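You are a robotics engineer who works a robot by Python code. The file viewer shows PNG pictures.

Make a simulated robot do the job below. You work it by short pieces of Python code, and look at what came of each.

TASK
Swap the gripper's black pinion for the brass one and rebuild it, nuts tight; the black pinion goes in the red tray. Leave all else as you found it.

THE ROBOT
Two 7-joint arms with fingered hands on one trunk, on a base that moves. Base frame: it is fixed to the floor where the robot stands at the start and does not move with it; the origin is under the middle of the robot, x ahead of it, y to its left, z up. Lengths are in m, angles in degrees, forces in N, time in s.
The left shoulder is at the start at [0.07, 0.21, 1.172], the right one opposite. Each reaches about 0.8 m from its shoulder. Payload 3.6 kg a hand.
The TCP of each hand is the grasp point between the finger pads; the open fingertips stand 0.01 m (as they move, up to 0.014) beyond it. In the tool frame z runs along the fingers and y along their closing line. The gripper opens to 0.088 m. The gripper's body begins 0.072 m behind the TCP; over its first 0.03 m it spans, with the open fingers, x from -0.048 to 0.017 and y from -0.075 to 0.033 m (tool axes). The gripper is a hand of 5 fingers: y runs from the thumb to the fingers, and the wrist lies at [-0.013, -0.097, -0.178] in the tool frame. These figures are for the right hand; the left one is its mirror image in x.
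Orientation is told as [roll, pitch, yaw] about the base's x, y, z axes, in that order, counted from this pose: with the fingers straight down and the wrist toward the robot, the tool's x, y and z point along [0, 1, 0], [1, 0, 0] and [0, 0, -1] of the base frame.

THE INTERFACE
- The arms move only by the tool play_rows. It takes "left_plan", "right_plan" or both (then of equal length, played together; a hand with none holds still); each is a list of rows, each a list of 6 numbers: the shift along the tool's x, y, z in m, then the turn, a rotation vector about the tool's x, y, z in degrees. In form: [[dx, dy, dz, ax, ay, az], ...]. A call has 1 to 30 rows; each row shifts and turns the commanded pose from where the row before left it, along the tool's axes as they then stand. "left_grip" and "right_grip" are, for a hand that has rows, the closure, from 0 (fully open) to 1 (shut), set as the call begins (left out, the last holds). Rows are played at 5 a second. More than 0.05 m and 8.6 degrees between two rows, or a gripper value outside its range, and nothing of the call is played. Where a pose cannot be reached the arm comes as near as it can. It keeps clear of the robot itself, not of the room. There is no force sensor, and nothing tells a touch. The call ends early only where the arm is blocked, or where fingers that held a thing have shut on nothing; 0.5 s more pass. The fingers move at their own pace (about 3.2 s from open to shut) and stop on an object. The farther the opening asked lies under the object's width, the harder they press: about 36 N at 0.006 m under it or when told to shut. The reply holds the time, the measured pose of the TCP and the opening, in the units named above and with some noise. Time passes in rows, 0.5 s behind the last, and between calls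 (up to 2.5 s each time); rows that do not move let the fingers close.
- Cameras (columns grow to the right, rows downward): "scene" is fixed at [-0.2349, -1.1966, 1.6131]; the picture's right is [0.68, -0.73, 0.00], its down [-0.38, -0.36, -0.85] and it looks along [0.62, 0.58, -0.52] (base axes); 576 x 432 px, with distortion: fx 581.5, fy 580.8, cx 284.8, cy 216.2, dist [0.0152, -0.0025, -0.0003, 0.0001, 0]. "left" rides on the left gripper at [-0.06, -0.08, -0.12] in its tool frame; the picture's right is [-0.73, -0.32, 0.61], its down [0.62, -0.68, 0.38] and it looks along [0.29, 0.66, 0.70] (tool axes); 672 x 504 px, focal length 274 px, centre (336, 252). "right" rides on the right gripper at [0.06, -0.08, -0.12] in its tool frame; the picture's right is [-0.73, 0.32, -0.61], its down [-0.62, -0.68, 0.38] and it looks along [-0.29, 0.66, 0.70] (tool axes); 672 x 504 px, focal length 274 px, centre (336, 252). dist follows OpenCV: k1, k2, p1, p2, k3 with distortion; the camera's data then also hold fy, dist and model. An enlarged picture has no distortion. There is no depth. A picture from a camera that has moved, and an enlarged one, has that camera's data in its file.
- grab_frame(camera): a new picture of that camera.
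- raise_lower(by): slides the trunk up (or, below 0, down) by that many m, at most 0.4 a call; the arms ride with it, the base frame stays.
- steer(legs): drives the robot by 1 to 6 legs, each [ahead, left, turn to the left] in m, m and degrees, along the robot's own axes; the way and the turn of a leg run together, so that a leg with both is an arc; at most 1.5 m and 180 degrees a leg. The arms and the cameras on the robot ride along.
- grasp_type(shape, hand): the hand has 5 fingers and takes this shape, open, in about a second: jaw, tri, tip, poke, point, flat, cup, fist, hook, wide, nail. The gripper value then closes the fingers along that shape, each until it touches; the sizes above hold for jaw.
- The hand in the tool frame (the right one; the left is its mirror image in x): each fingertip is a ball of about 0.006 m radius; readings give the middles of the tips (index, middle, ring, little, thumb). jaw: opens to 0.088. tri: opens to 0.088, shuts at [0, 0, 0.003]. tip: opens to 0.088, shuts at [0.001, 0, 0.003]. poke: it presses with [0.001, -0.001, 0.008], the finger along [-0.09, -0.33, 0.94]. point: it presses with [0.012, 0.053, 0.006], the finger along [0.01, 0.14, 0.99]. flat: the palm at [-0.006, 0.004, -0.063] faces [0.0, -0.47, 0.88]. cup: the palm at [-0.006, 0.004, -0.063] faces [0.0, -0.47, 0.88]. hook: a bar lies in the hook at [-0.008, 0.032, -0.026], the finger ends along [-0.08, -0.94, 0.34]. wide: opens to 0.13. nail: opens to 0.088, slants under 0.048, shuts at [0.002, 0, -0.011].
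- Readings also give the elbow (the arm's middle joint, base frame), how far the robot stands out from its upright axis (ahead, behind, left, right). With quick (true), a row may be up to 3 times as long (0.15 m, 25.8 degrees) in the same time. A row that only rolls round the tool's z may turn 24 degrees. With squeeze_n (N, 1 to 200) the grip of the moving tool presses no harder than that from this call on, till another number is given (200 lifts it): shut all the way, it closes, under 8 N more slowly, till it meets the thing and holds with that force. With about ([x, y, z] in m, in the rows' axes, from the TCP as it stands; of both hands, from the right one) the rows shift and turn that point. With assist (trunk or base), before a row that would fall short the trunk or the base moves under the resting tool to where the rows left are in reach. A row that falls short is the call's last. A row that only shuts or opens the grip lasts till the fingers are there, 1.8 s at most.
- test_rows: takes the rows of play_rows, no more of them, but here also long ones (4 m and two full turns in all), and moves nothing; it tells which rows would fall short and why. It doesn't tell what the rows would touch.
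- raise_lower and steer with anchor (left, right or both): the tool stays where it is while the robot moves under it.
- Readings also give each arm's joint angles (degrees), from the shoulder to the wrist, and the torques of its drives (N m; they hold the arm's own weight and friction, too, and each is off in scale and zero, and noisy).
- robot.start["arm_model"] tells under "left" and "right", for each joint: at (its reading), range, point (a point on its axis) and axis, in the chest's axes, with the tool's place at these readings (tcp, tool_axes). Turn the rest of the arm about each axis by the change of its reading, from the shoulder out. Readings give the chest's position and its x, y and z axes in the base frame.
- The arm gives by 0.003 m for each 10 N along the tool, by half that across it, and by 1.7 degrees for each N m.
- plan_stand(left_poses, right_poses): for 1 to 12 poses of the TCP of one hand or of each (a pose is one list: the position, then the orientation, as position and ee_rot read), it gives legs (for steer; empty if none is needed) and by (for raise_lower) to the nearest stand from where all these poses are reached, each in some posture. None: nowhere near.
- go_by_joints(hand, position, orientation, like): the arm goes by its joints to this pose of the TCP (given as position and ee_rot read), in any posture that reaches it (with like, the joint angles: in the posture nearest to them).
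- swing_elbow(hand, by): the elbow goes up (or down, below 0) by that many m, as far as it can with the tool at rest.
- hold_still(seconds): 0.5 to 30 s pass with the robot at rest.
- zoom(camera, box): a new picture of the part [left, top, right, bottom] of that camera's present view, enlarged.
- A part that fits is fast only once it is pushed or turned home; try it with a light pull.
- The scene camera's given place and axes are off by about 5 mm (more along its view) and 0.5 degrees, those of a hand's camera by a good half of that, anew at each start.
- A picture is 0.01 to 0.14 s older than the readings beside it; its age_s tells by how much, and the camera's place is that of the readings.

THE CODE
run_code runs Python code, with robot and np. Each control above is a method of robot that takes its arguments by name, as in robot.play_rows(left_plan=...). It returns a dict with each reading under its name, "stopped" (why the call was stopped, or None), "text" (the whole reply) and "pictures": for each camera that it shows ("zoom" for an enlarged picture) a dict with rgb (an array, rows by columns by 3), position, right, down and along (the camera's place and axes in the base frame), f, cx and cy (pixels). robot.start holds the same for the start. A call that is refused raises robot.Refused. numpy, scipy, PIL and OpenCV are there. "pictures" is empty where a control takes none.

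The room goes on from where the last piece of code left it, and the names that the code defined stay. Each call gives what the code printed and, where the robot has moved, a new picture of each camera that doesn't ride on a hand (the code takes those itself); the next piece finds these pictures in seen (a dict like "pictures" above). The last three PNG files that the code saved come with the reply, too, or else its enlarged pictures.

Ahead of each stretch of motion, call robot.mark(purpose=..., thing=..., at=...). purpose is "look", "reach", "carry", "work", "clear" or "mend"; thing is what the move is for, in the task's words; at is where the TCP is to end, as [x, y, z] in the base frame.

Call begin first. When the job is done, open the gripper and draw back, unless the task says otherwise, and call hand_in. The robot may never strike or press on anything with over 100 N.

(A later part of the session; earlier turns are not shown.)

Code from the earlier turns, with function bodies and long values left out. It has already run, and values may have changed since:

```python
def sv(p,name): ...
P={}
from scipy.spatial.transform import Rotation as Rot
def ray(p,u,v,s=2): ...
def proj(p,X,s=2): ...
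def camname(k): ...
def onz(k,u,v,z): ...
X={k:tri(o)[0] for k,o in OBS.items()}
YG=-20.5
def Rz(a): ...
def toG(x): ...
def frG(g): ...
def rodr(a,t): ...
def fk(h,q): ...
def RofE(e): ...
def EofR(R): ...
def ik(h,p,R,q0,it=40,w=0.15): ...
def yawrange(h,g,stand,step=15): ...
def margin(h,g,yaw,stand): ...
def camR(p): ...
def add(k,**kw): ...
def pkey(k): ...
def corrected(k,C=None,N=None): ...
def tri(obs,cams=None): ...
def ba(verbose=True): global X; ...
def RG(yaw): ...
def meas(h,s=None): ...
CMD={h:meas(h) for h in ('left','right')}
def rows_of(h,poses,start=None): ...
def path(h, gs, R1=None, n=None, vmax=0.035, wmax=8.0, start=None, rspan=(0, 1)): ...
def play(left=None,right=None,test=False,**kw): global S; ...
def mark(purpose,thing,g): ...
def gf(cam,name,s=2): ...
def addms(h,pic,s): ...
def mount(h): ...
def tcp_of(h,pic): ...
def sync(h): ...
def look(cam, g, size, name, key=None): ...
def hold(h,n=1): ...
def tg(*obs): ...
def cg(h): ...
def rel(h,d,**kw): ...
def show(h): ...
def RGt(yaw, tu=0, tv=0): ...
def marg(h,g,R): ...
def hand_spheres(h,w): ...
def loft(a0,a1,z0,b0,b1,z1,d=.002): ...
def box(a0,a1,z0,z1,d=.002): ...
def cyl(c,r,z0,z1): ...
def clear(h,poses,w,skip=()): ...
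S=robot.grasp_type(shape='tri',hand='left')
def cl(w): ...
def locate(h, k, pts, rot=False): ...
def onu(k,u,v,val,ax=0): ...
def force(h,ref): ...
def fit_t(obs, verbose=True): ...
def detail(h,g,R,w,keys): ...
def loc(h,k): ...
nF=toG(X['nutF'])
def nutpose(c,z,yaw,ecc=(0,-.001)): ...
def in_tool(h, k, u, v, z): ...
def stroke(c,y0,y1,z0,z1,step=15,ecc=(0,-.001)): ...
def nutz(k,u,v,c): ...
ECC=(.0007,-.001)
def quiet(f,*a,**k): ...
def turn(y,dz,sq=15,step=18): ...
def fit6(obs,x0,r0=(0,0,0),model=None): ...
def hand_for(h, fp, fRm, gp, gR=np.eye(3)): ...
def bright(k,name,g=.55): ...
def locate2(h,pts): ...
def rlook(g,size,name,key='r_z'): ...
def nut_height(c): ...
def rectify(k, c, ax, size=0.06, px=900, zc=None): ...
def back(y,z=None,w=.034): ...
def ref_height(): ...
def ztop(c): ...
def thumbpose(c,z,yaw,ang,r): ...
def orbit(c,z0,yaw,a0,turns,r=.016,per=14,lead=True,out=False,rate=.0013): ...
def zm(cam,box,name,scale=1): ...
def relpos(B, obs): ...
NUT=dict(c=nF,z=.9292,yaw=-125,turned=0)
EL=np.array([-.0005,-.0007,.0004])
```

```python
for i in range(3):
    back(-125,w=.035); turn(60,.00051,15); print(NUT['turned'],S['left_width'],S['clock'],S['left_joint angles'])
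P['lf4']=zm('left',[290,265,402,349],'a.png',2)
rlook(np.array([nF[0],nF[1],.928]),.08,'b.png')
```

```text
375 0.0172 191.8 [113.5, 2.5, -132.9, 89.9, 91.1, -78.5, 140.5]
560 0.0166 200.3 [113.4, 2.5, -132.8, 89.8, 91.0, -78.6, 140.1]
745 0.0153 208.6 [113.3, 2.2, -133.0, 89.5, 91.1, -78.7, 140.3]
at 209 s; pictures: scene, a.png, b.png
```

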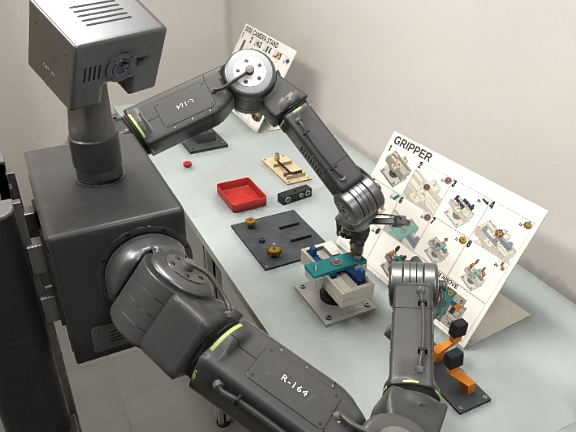

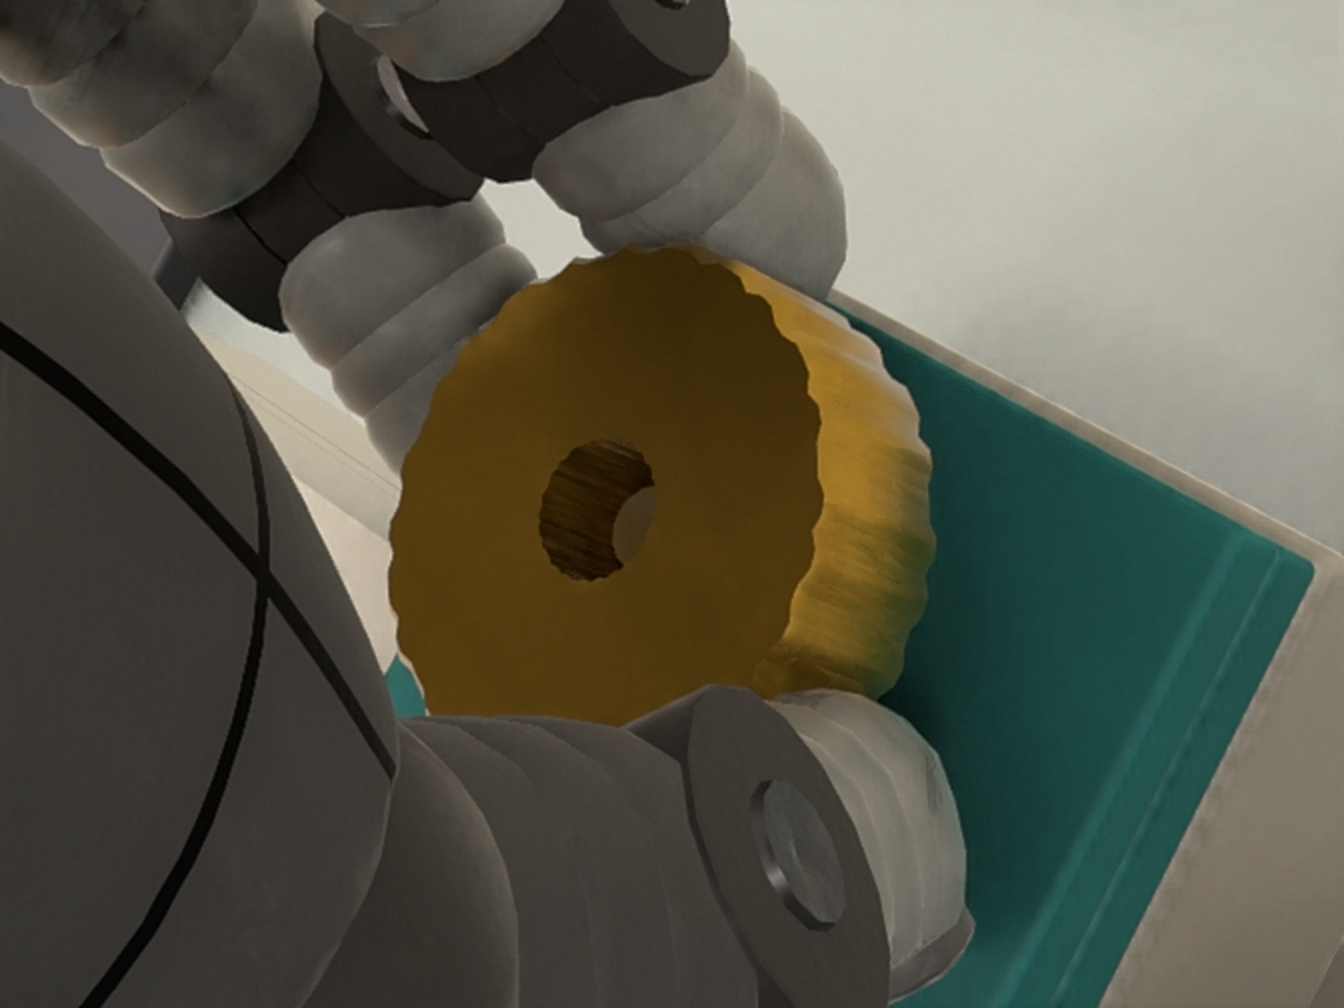

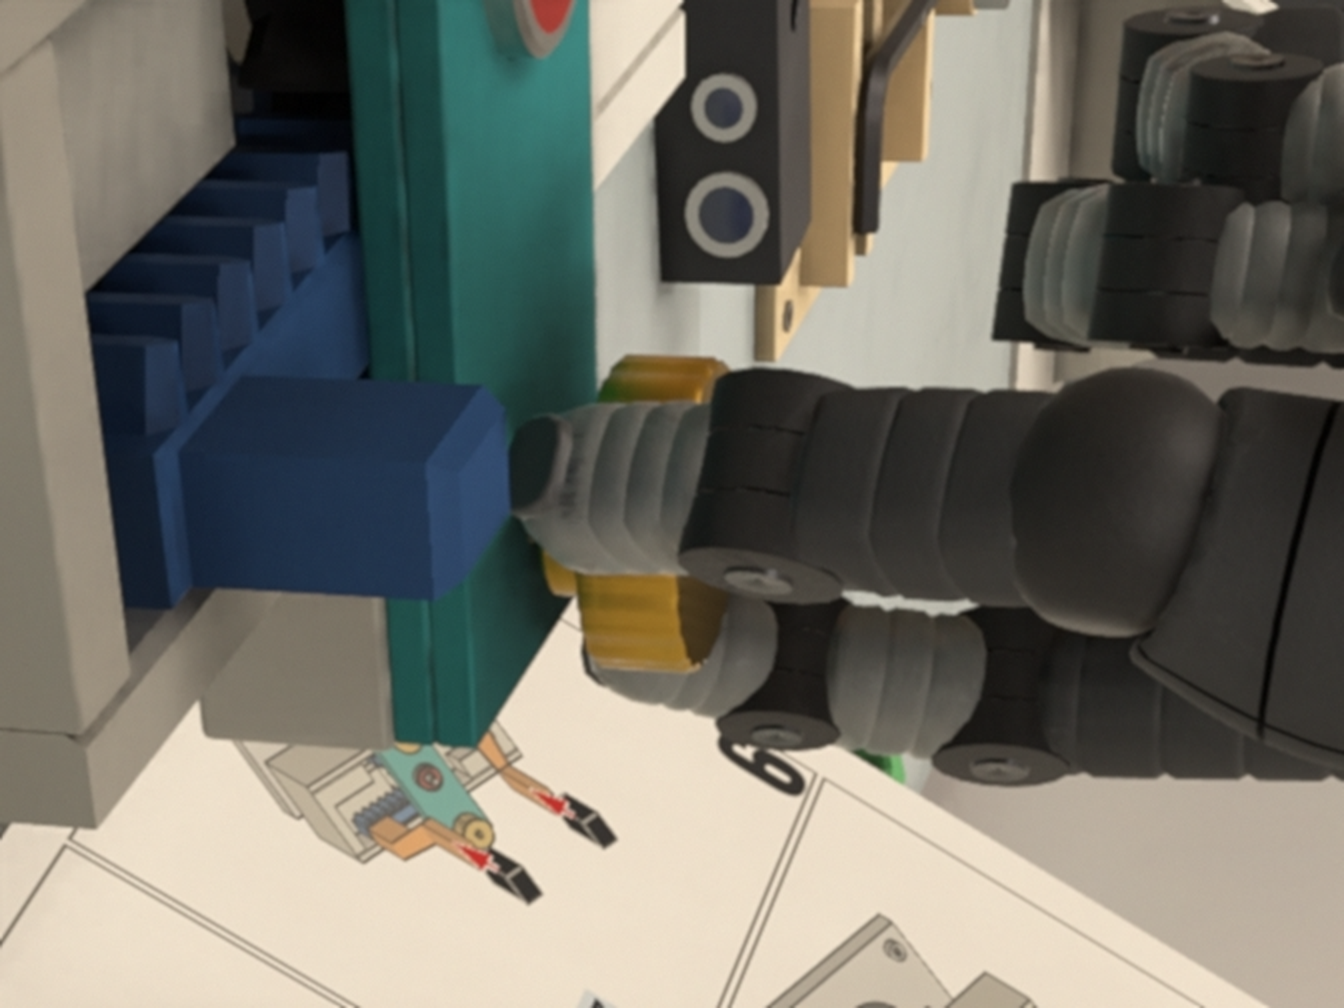

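```python
for i in range(4):
    back(-125,z=NUT['z']+(.0003 if i==0 else 0),w=.034); turn(60,.00051,8 if i<3 else 5); print(NUT['turned'],S['left_width'],S['clock'])
    if i==2: P['lf5']=zm('left',[290,265,402,349],'c.png',2)
P['lf6']=zm('left',[290,265,402,349],'a.png',2)
rlook(np.array([nF[0],nF[1],.928]),.08,'b.png')
```

```text
930 0.0168 216.8
1115 0.0178 224.9
1300 0.0172 233.2
1485 0.0177 241.4
at 243 s; pictures: scene, c.png, a.png, b.png
```

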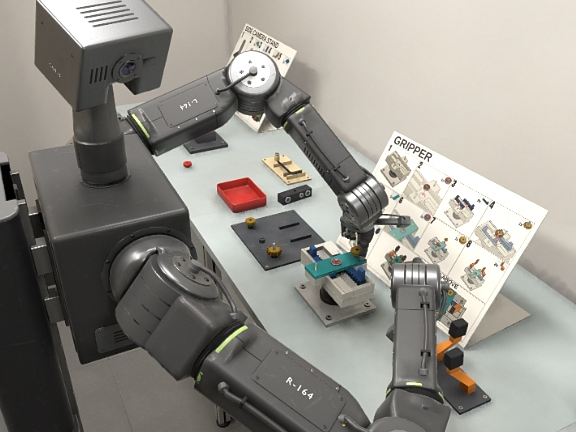

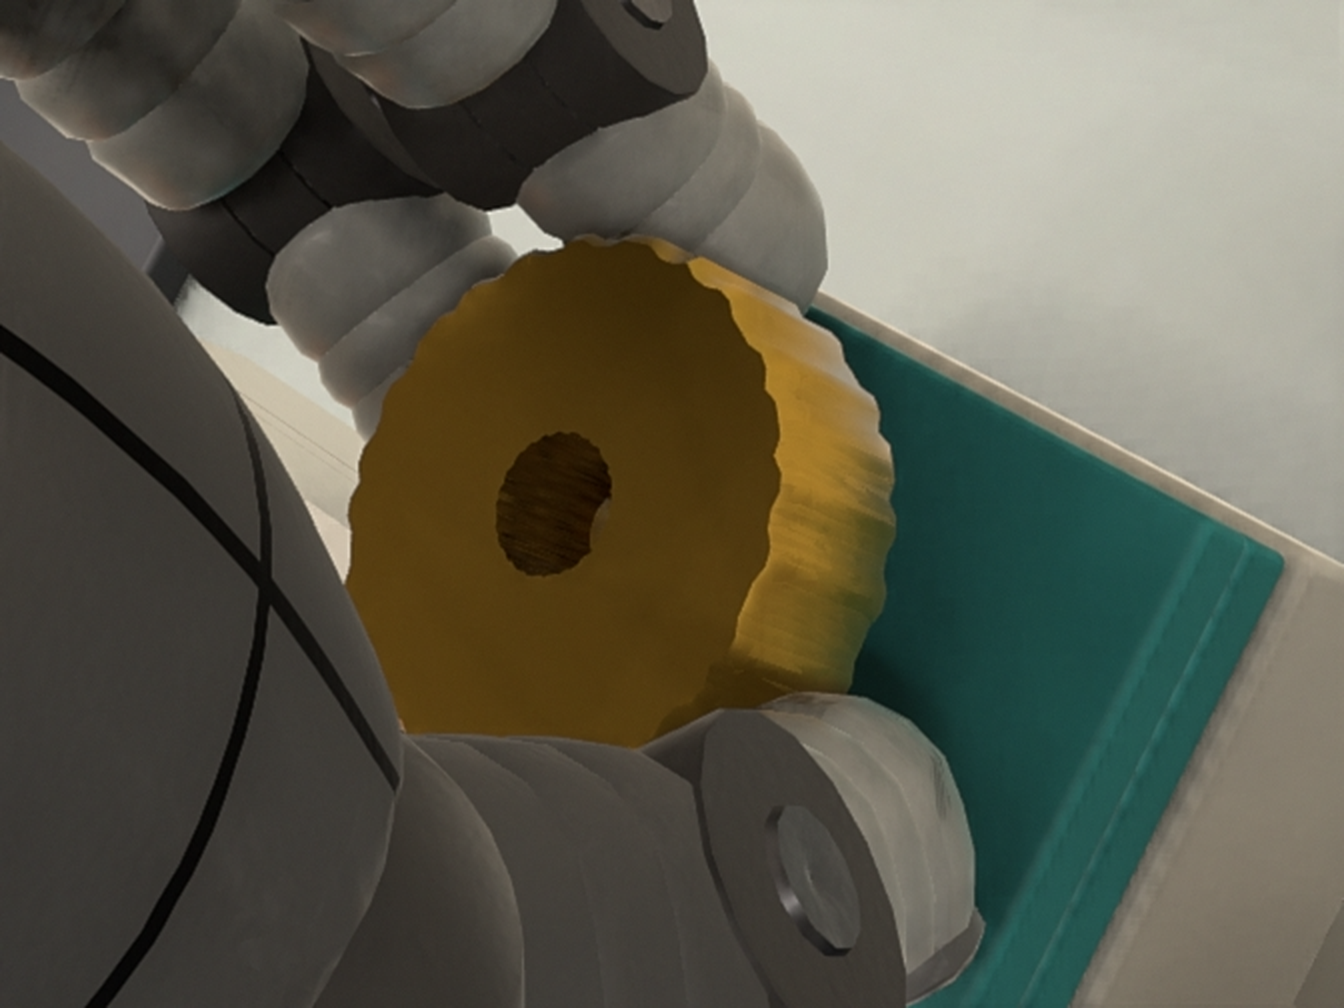

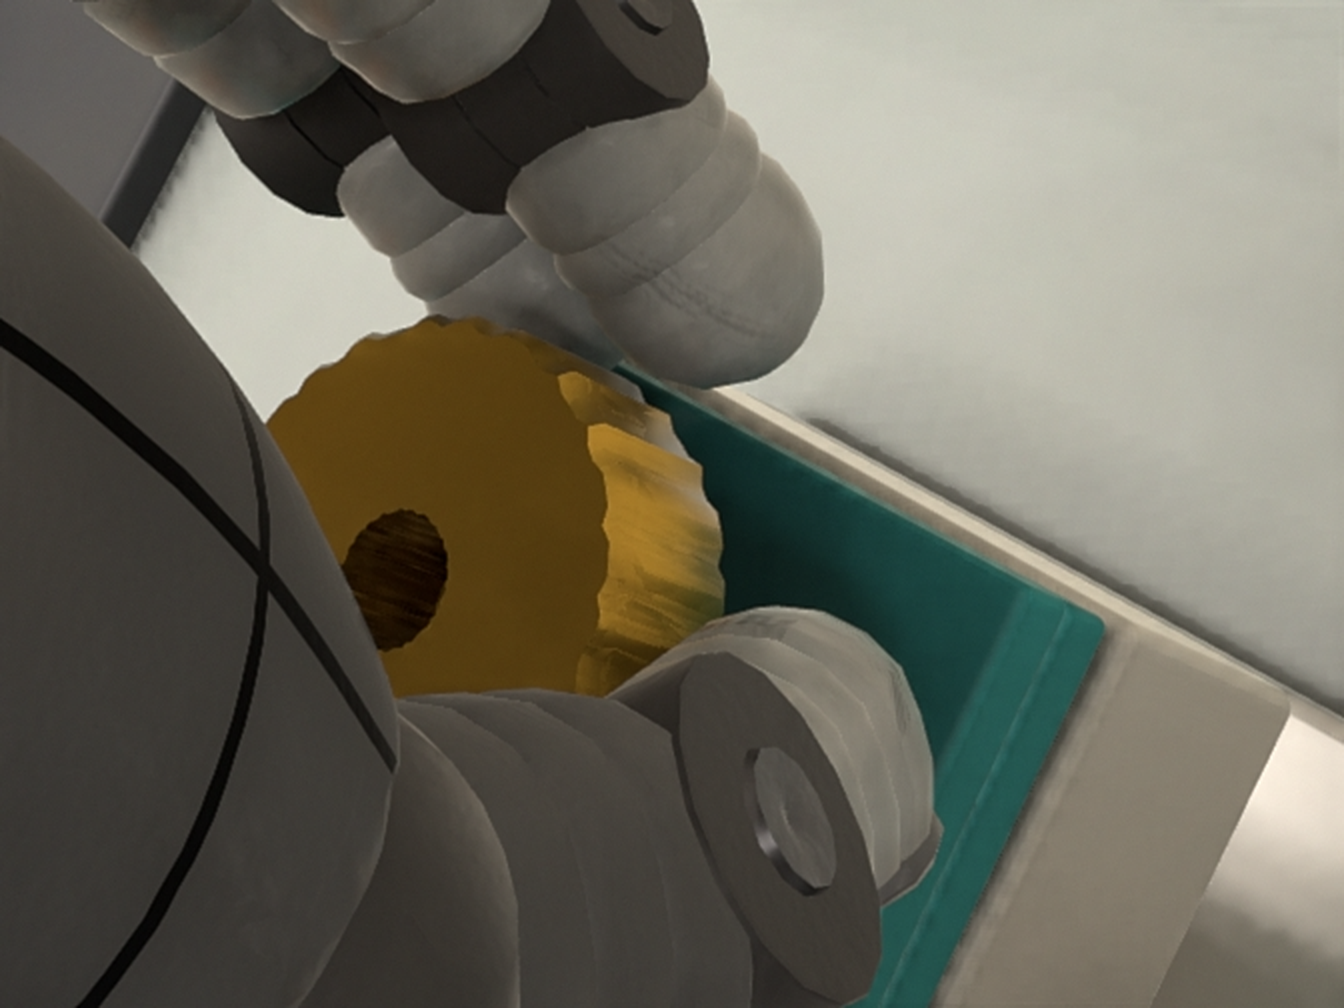

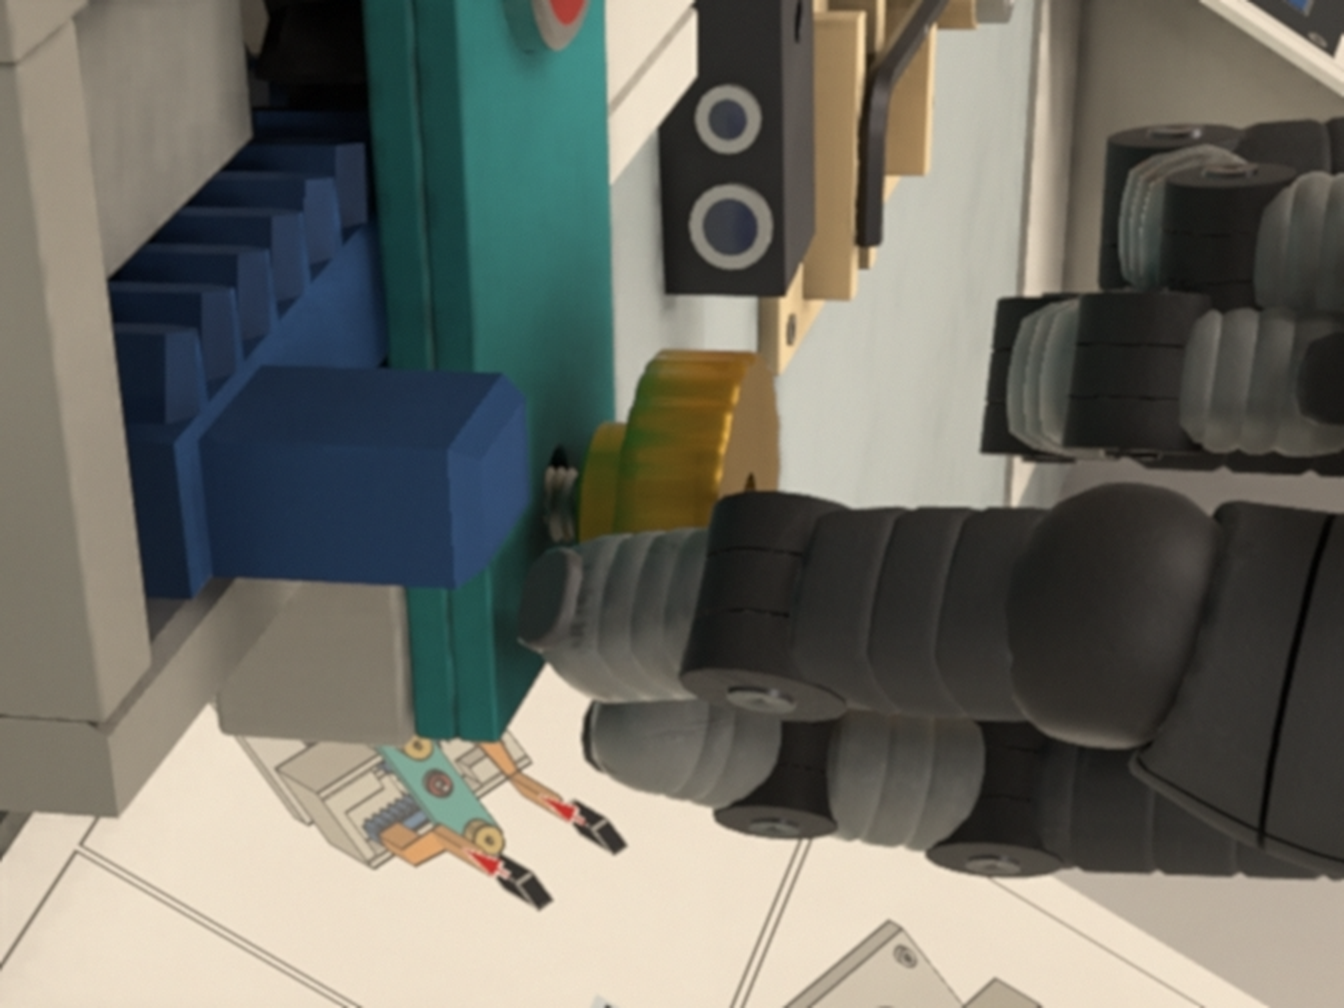

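```python
print(S['text'])
r=robot.grab_frame(camera='left'); print(r['text'])
P['l33']=gf('left','a.png'); gf('scene','b.png'); P['r33']=gf('right','c.png')
for h,k in (('left','l33'),('right','r33')):
    p,R=tcp_of(h,P[k]); print(h,np.round(toG(p)*1000,1),np.round(cg(h)*1000,1),np.round(np.degrees(Rot.from_matrix(R@CMD[h][1].T).as_rotvec()),2))
```

```text
clock: 241.4
left_position: [0.5953, -0.6406, 0.9289]
left_ee_rot: [-0.9, 0.2, 38.5]
left_width: 0.0177
left_shape: tri
left_fingertips: [[-0.0074, 0.0098, 0.0018], [0.0022, 0.0178, 0.006], [0.0209, -0.0044, -0.0542], [0.0304, -0.0053, -0.0577], [-0.001, -0.0134, 0.0012]]
left_joint angles: [112.7, 3.1, -131.5, 89.6, 89.0, -78.9, 140.2]
left_joint torques: [14.15, 2.33, 1.11, 2.89, 2.73, -4.32, -0.18]
left_elbow: [0.4764, -0.4383, 1.2706]
right_position: [0.5231, -0.8325, 0.9589]
right_ee_rot: [-44.8, 0.0, 69.6]
right_width: 0.0304
right_shape: tri
right_fingertips: [[0.0083, 0.0212, 0.003], [-0.0068, 0.0222, 0.0044], [-0.0209, -0.0066, -0.0465], [-0.0311, -0.0068, -0.0515], [0.0005, -0.0225, 0.0022]]
right_joint angles: [51.2, 56.8, -57.1, 117.5, 63.7, -43.1, -49.9]
right_joint torques: [9.9, 4.25, 5.53, 1.63, 0.09, 0.62, -0.01]
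right_elbow: [0.1166, -1.0126, 1.0682]
left joints allow a turn about the tool's z of: [100.0, -30.0]
trunk travel left (down, up): [-0.707, 0.233]
robot x, y, heading: [0.063, -0.5094, -20.7]
stands out: [0.578, 0.267, 0.275, 0.531]
chest position: [0.0713, -0.5111, 1.1717]
chest axes: [[0.9357, -0.3528, -0.0076], [0.3528, 0.9357, 0.003], [0.006, -0.0055, 1.0]]
taken
left [ 57.7  -7.1 929.6] [ 49.7  -0.5 933.2] [-0.61 -0.23 -0.86]
right [  56.2 -211.3  958.5] [  55. -210.  962.] [-0.01  0.17  0.23]
at 247 s; pictures: a.png, b.png, c.png
```

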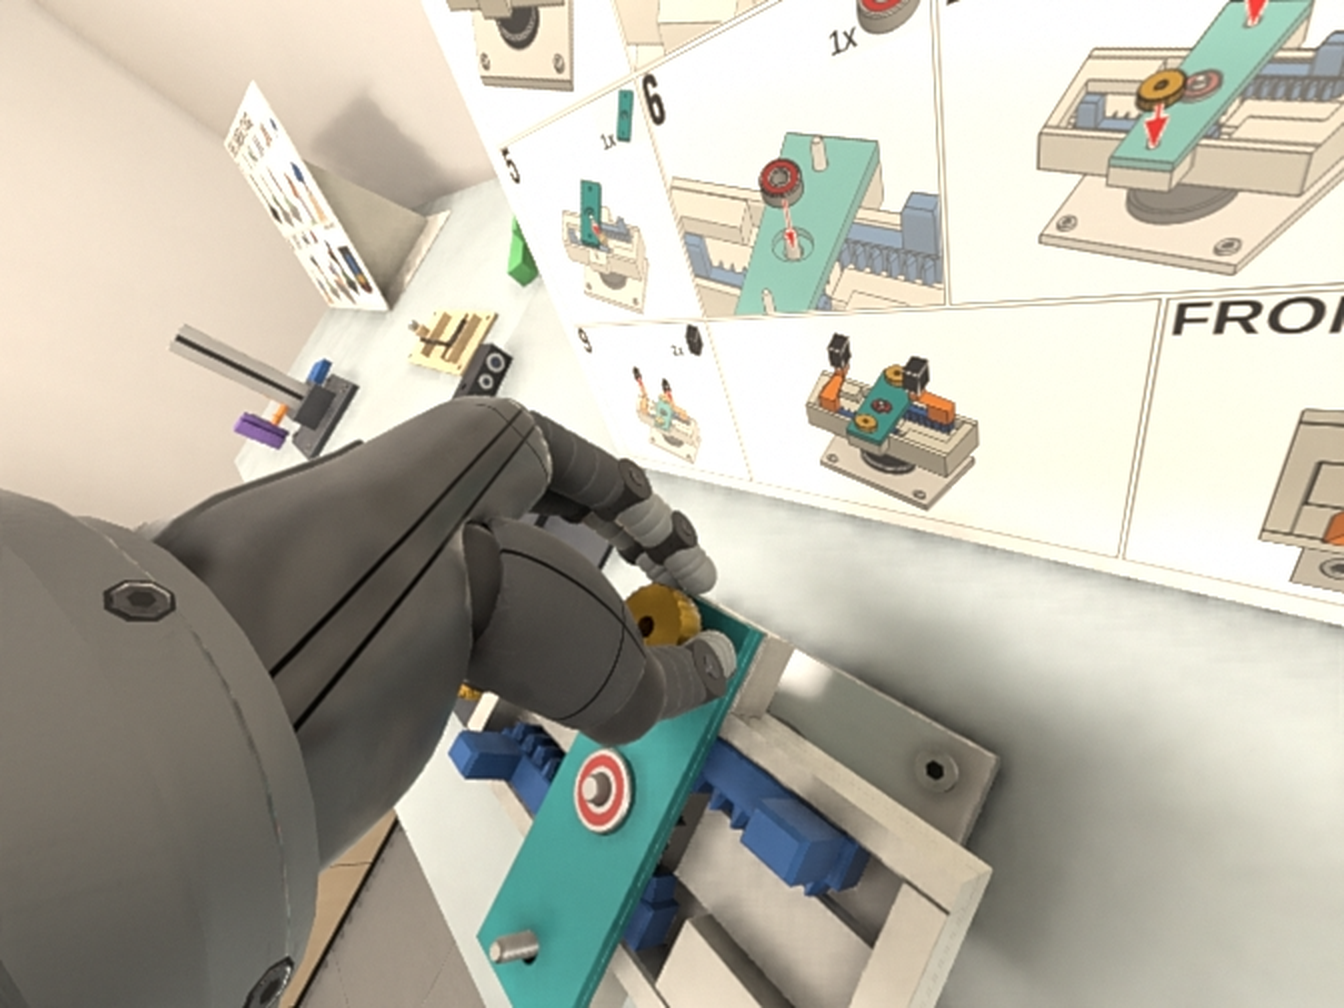

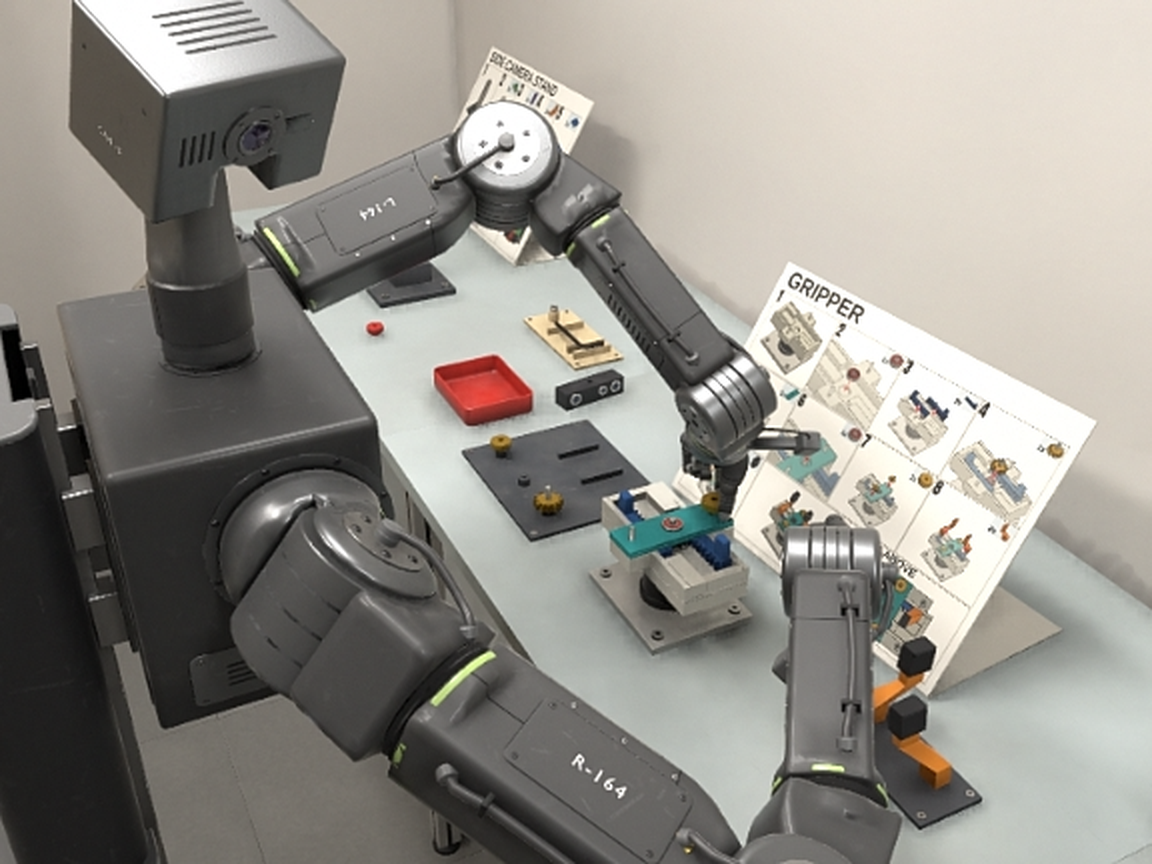

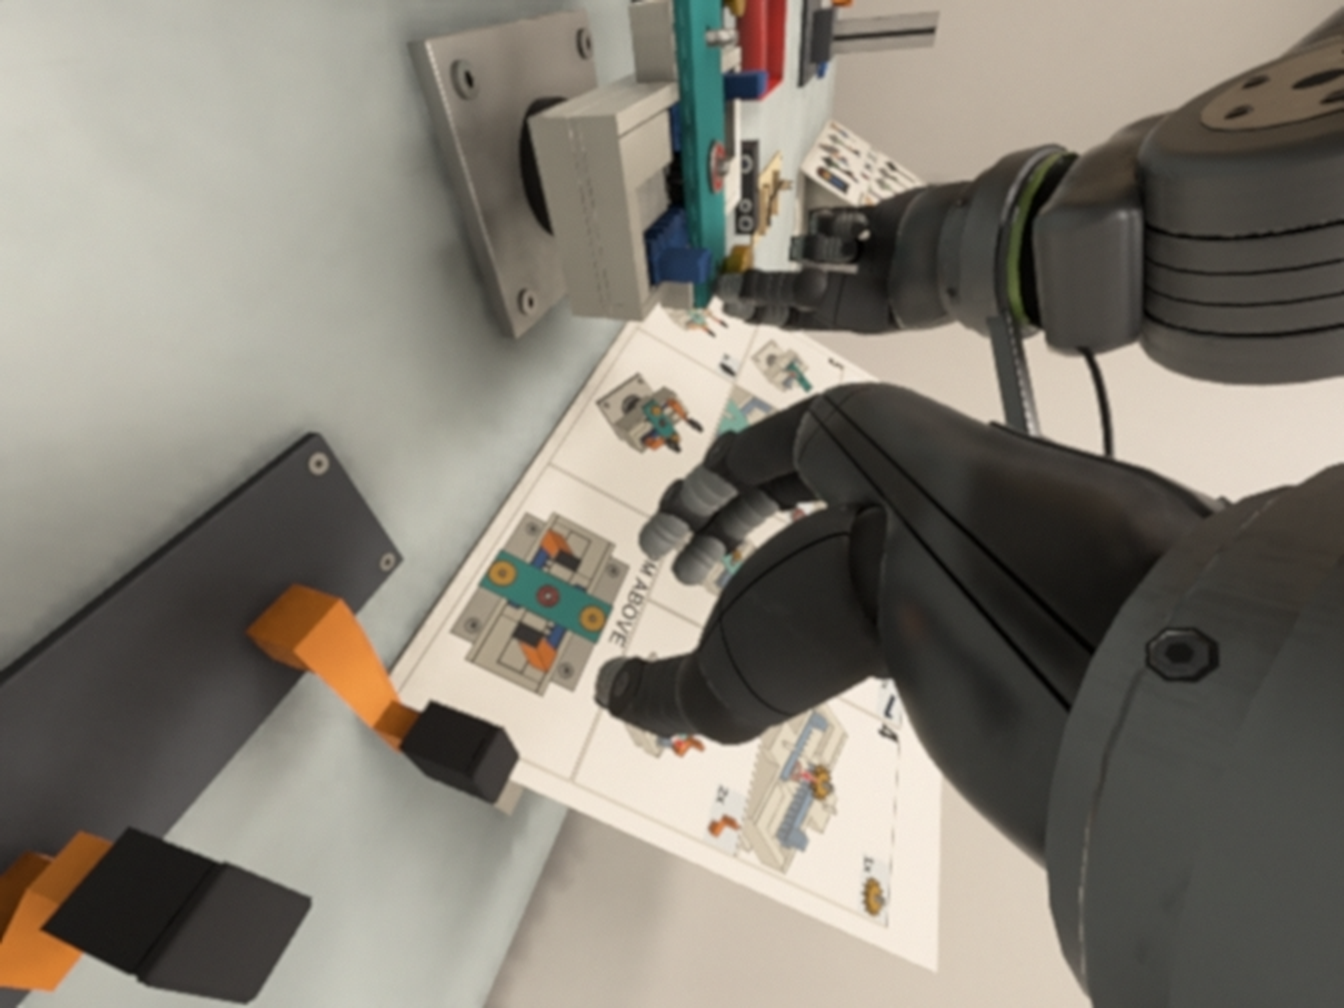

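```python
force('left',np.array([17.62, 0.81, 5.19, -2.59, 0.12, -0.63, 0.2]))
mark('mend','far nut',cg('left'))
play(left=hold('left',1),left_grip=cl(.036))
print(S['chest position'],S['chest axes'],S['robot x, y, heading'])
P['lf7']=zm('left',[290,265,402,349],'a.png',2)
rlook(np.array([nF[0],nF[1],.928]),.08,'b.png')
```

```text
hand pushes with [-17.7  14.3   3.6] N
left cmd [ 49.7  -0.5 933.2] [ 0.  0. 60.] err tcp [-0.1 -0.2 -4.1] cam [ 0.3 -2.4 -3.5] rot [-0.1  0.2  0. ] w 0.0366 
   q [112, 3, -132, 89, 90, -80, 140] tq [18.46, 0.81, 5.67, -3.87, -0.39, -0.43, 0.25] t 249.1 None [100.0, -30.0]
[0.0657, -0.5076, 1.1715] [[0.9359, -0.3523, -0.0027], [0.3523, 0.9359, 0.0008], [0.0022, -0.0017, 1.0]] [0.0628, -0.5093, -20.6]
at 249 s; pictures: scene, a.png, b.png
```

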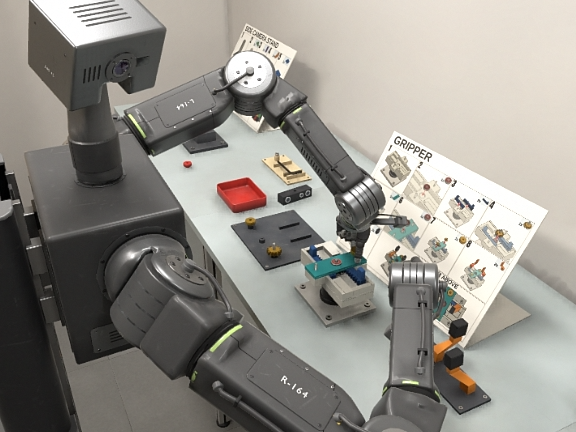

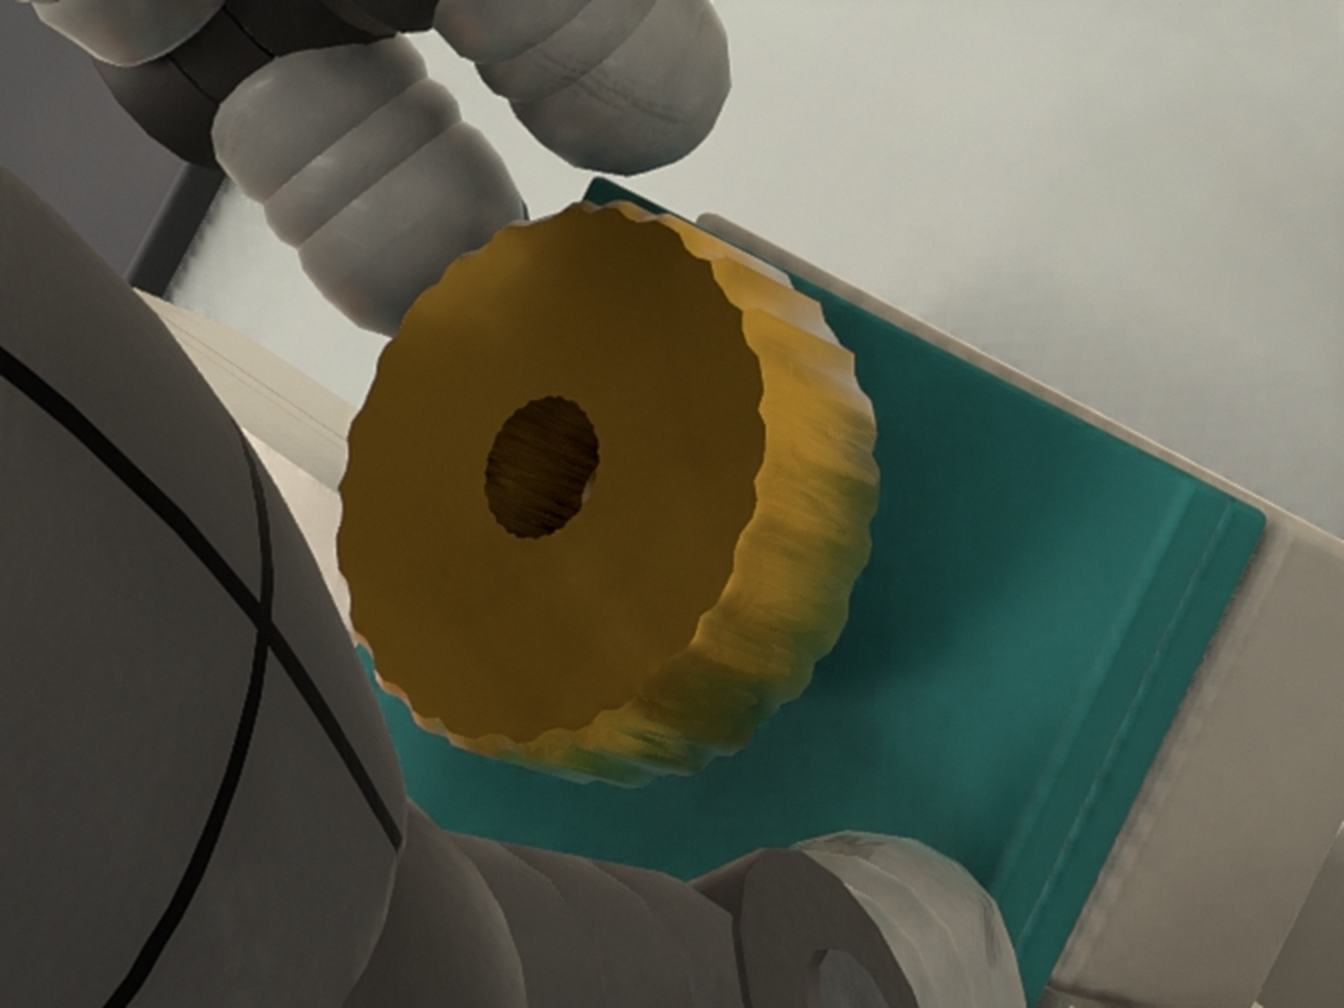

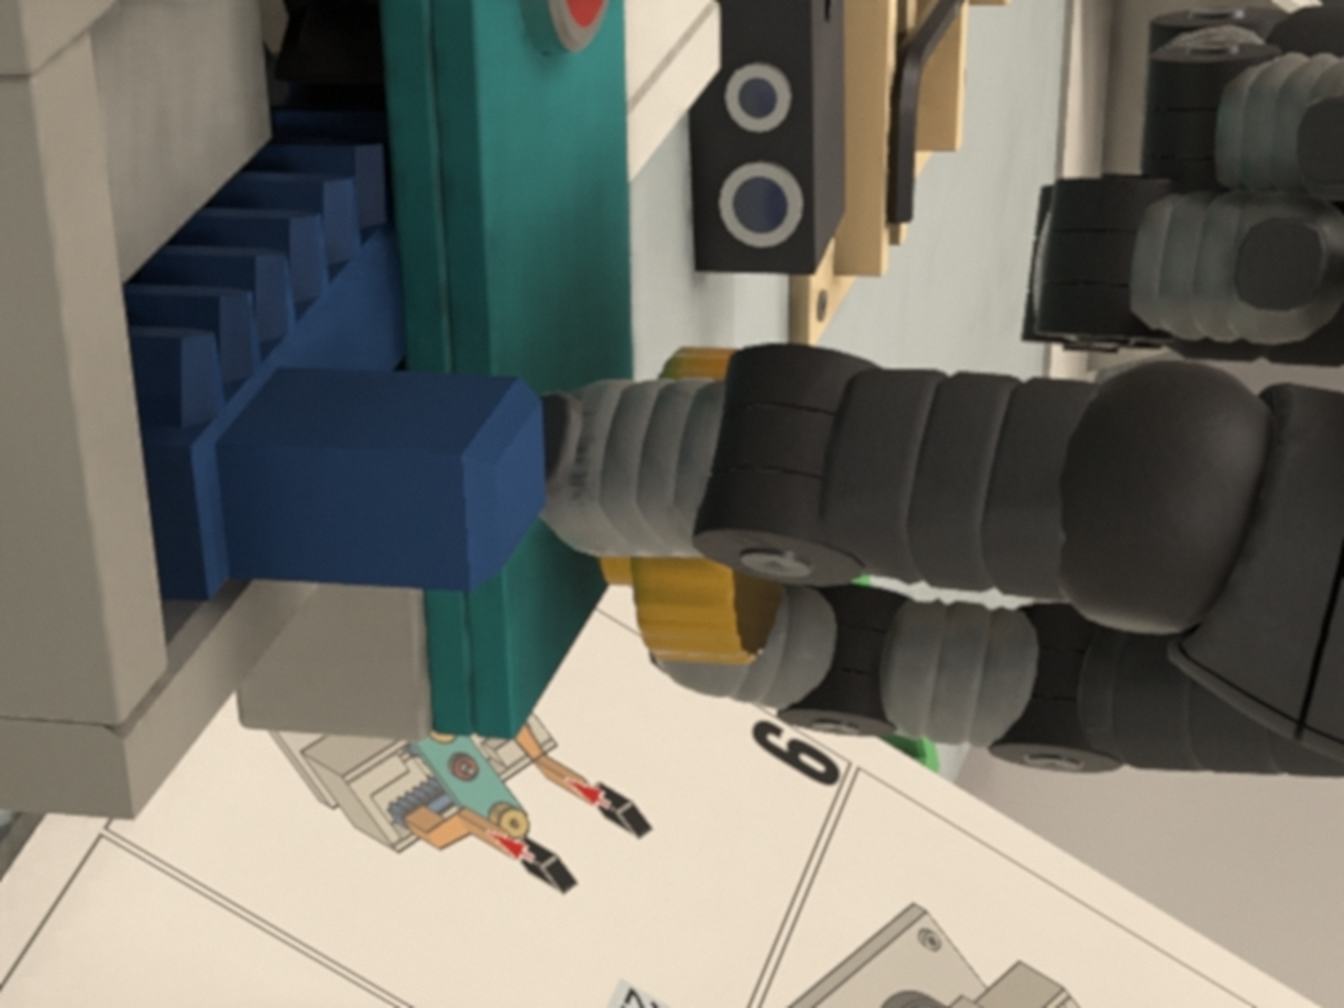

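```python
print(S['text'])
P['l34']=gf('left','a.png'); P['r34b']=gf('right','c.png')
for h,k in (('left','l34'),('right','r34b')):
    p,R=tcp_of(h,P[k]); print(h,np.round(toG(p)*1000,1),np.round(cg(h)*1000,1),np.round(np.degrees(Rot.from_matrix(R@CMD[h][1].T).as_rotvec()),2))
for k in ('lf0','lf1','lf2','lf3','lf4','lf5','lf6','lf7'):
    p,R=tcp_of('left',P[k]); print(k,np.round(toG(p)*1000,1))
```

```text
clock: 249.1
left_position: [0.5908, -0.6335, 0.9291]
left_ee_rot: [0.2, 0.2, 39.5]
left_width: 0.0366
left_shape: tri
left_fingertips: [[-0.0061, 0.0242, 0.003], [0.0074, 0.0237, 0.0028], [0.0213, -0.0049, -0.0473], [0.0313, -0.0069, -0.052], [0.0, -0.0243, 0.0019]]
left_joint angles: [112.3, 2.9, -131.5, 89.1, 90.2, -80.0, 139.9]
left_joint torques: [18.46, 0.81, 5.67, -3.87, -0.39, -0.43, 0.25]
left_elbow: [0.4719, -0.4395, 1.2705]
right_position: [0.5216, -0.831, 0.9615]
right_ee_rot: [-45.0, 0.1, 69.6]
right_width: 0.0304
right_shape: tri
right_fingertips: [[0.0083, 0.0212, 0.003], [-0.0068, 0.0222, 0.0044], [-0.0209, -0.0066, -0.0465], [-0.0311, -0.0068, -0.0515], [0.0005, -0.0225, 0.0022]]
right_joint angles: [51.2, 56.6, -57.2, 116.9, 64.2, -42.9, -50.5]
right_joint torques: [10.52, 3.97, 5.41, 1.08, 0.12, 0.6, -0.05]
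right_elbow: [0.1154, -1.008, 1.064]
left joints allow a turn about the tool's z of: [100.0, -30.0]
trunk travel left (down, up): [-0.707, 0.233]
robot x, y, heading: [0.0628, -0.5093, -20.6]
stands out: [0.574, 0.267, 0.278, 0.529]
chest position: [0.0657, -0.5076, 1.1715]
chest axes: [[0.9359, -0.3523, -0.0027], [0.3523, 0.9359, 0.0008], [0.0022, -0.0017, 1.0]]
left [ 50.   -2.9 929.6] [ 49.7  -0.5 933.2] [0.03 0.17 0.04]
right [  53.4 -208.6  961. ] [  55. -210.  962.] [-0.18 -0.    0.12]
lf0 [ 47.5  -2.8 928.2]
lf1 [ 48.   -1.8 929.2]
lf2 [ 46.8  -1.  929.5]
lf3 [ 48.2  -1.3 929.1]
lf4 [ 49.9  -0.4 929.7]
lf5 [ 48.7   0.2 928.9]
lf6 [ 57.7  -7.1 929.6]
lf7 [ 50.   -2.9 929.6]
at 249 s; pictures: a.png, c.png
```

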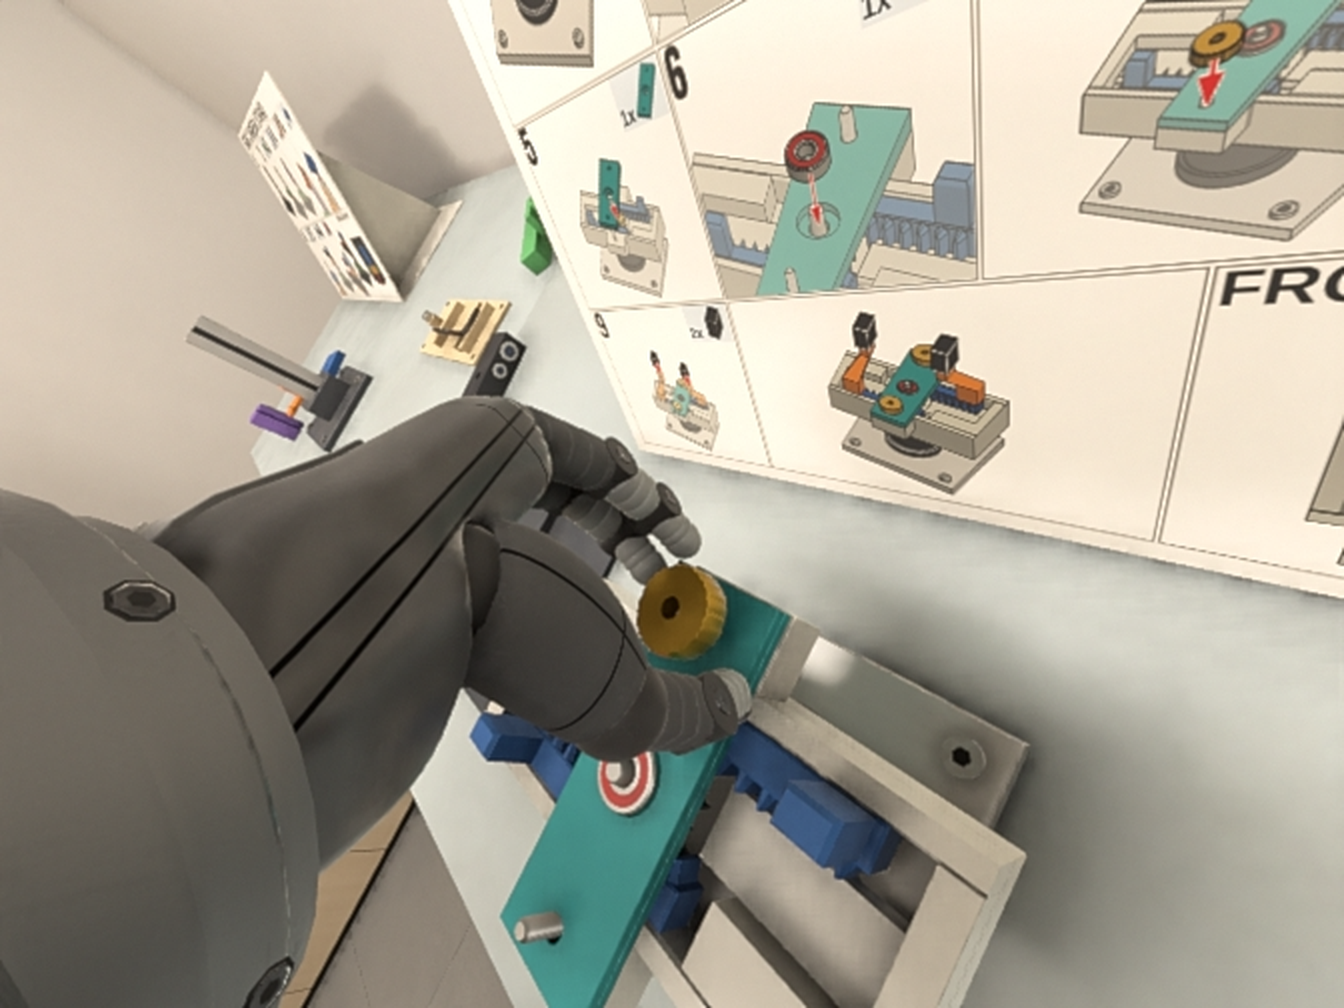

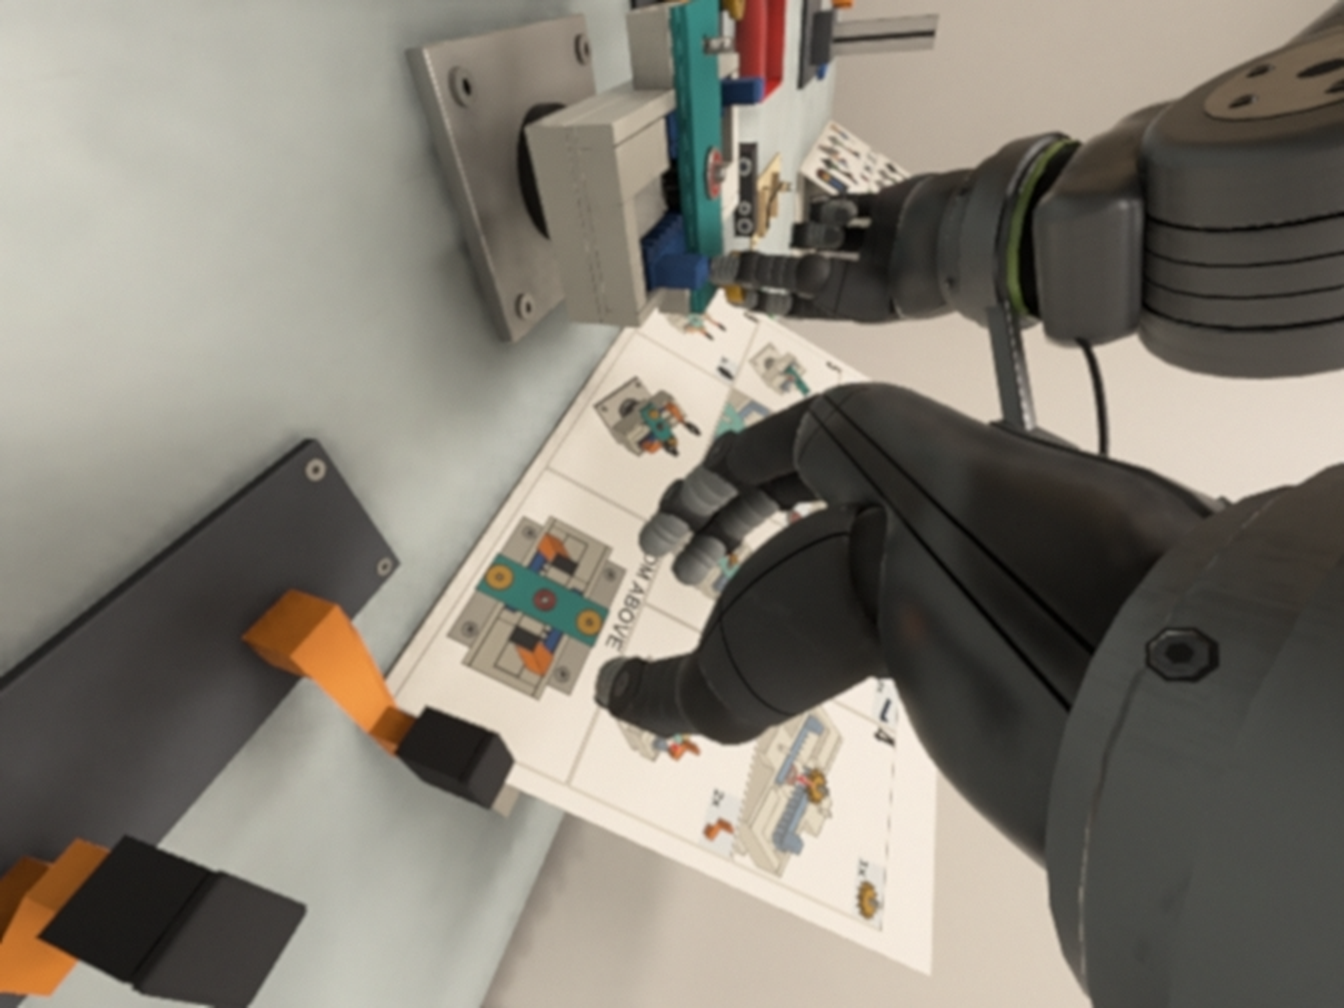

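```python
print(np.round(in_tool('left','lf7',542,467,-.0054)*1000,1))
CMD['left']=(nutpose(nF,.9293,-80,ECC)[0],CMD['left'][1]); show('left')
def yaw_of(h):
    y=(Rz(YG).T@CMD[h][1])[:,1]; return float(np.degrees(np.arctan2(y[1],y[0])))
def roll(h,y1,step=22,p=None):
    # pure roll rows: the place stays (shifts in such rows are not played)
    p=CMD[h][0] if p is None else p; y0=yaw_of(h); n=1
    while True:
        w=np.minimum(1,np.minimum(np.arange(n)+1,n-np.arange(n))/2.)
        if w.max()/w.sum()*abs(y1-y0)<=step: break
        n+=1
    return [(p,RG(y0+(y1-y0)*s)) for s in np.cumsum(w)/w.sum()]
p=nutpose(nF,.9335,-125,ECC)[0]
play(left=[(p,CMD['left'][1])]+roll('left',-125,20,p))
P['lf8']=zm('left',[290,265,402,349],'a.png',2)
```

```text
[ 0.1  0.7 -5.4]
left cmd [ 48.1  -2.1 928.9] [ 0.  0. 60.] err tcp [1.6 1.5 0.2] cam [ 1.9 -0.8  0.7] rot [-0.1  0.2  0. ] w 0.0366 
   q [112, 3, -132, 89, 90, -80, 140] tq [18.46, 0.81, 5.67, -3.87, -0.39, -0.43, 0.25] t 249.1 None [100.0, -30.0]
left cmd [ 47.4  -1.4 933.1] [   0.    0. -125.] err tcp [0.8 0.2 1.1] cam [ 1.5 -0.6 -0.4] rot [-0.   0.3 -0. ] w 0.0366 
   q [89, 23, -100, 64, 132, -79, -91] tq [22.08, 0.23, 7.09, -1.05, 0.16, 0.09, 0.26] t 252.2 None [10.0, -70.0]
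at 252 s; pictures: scene, a.png
```

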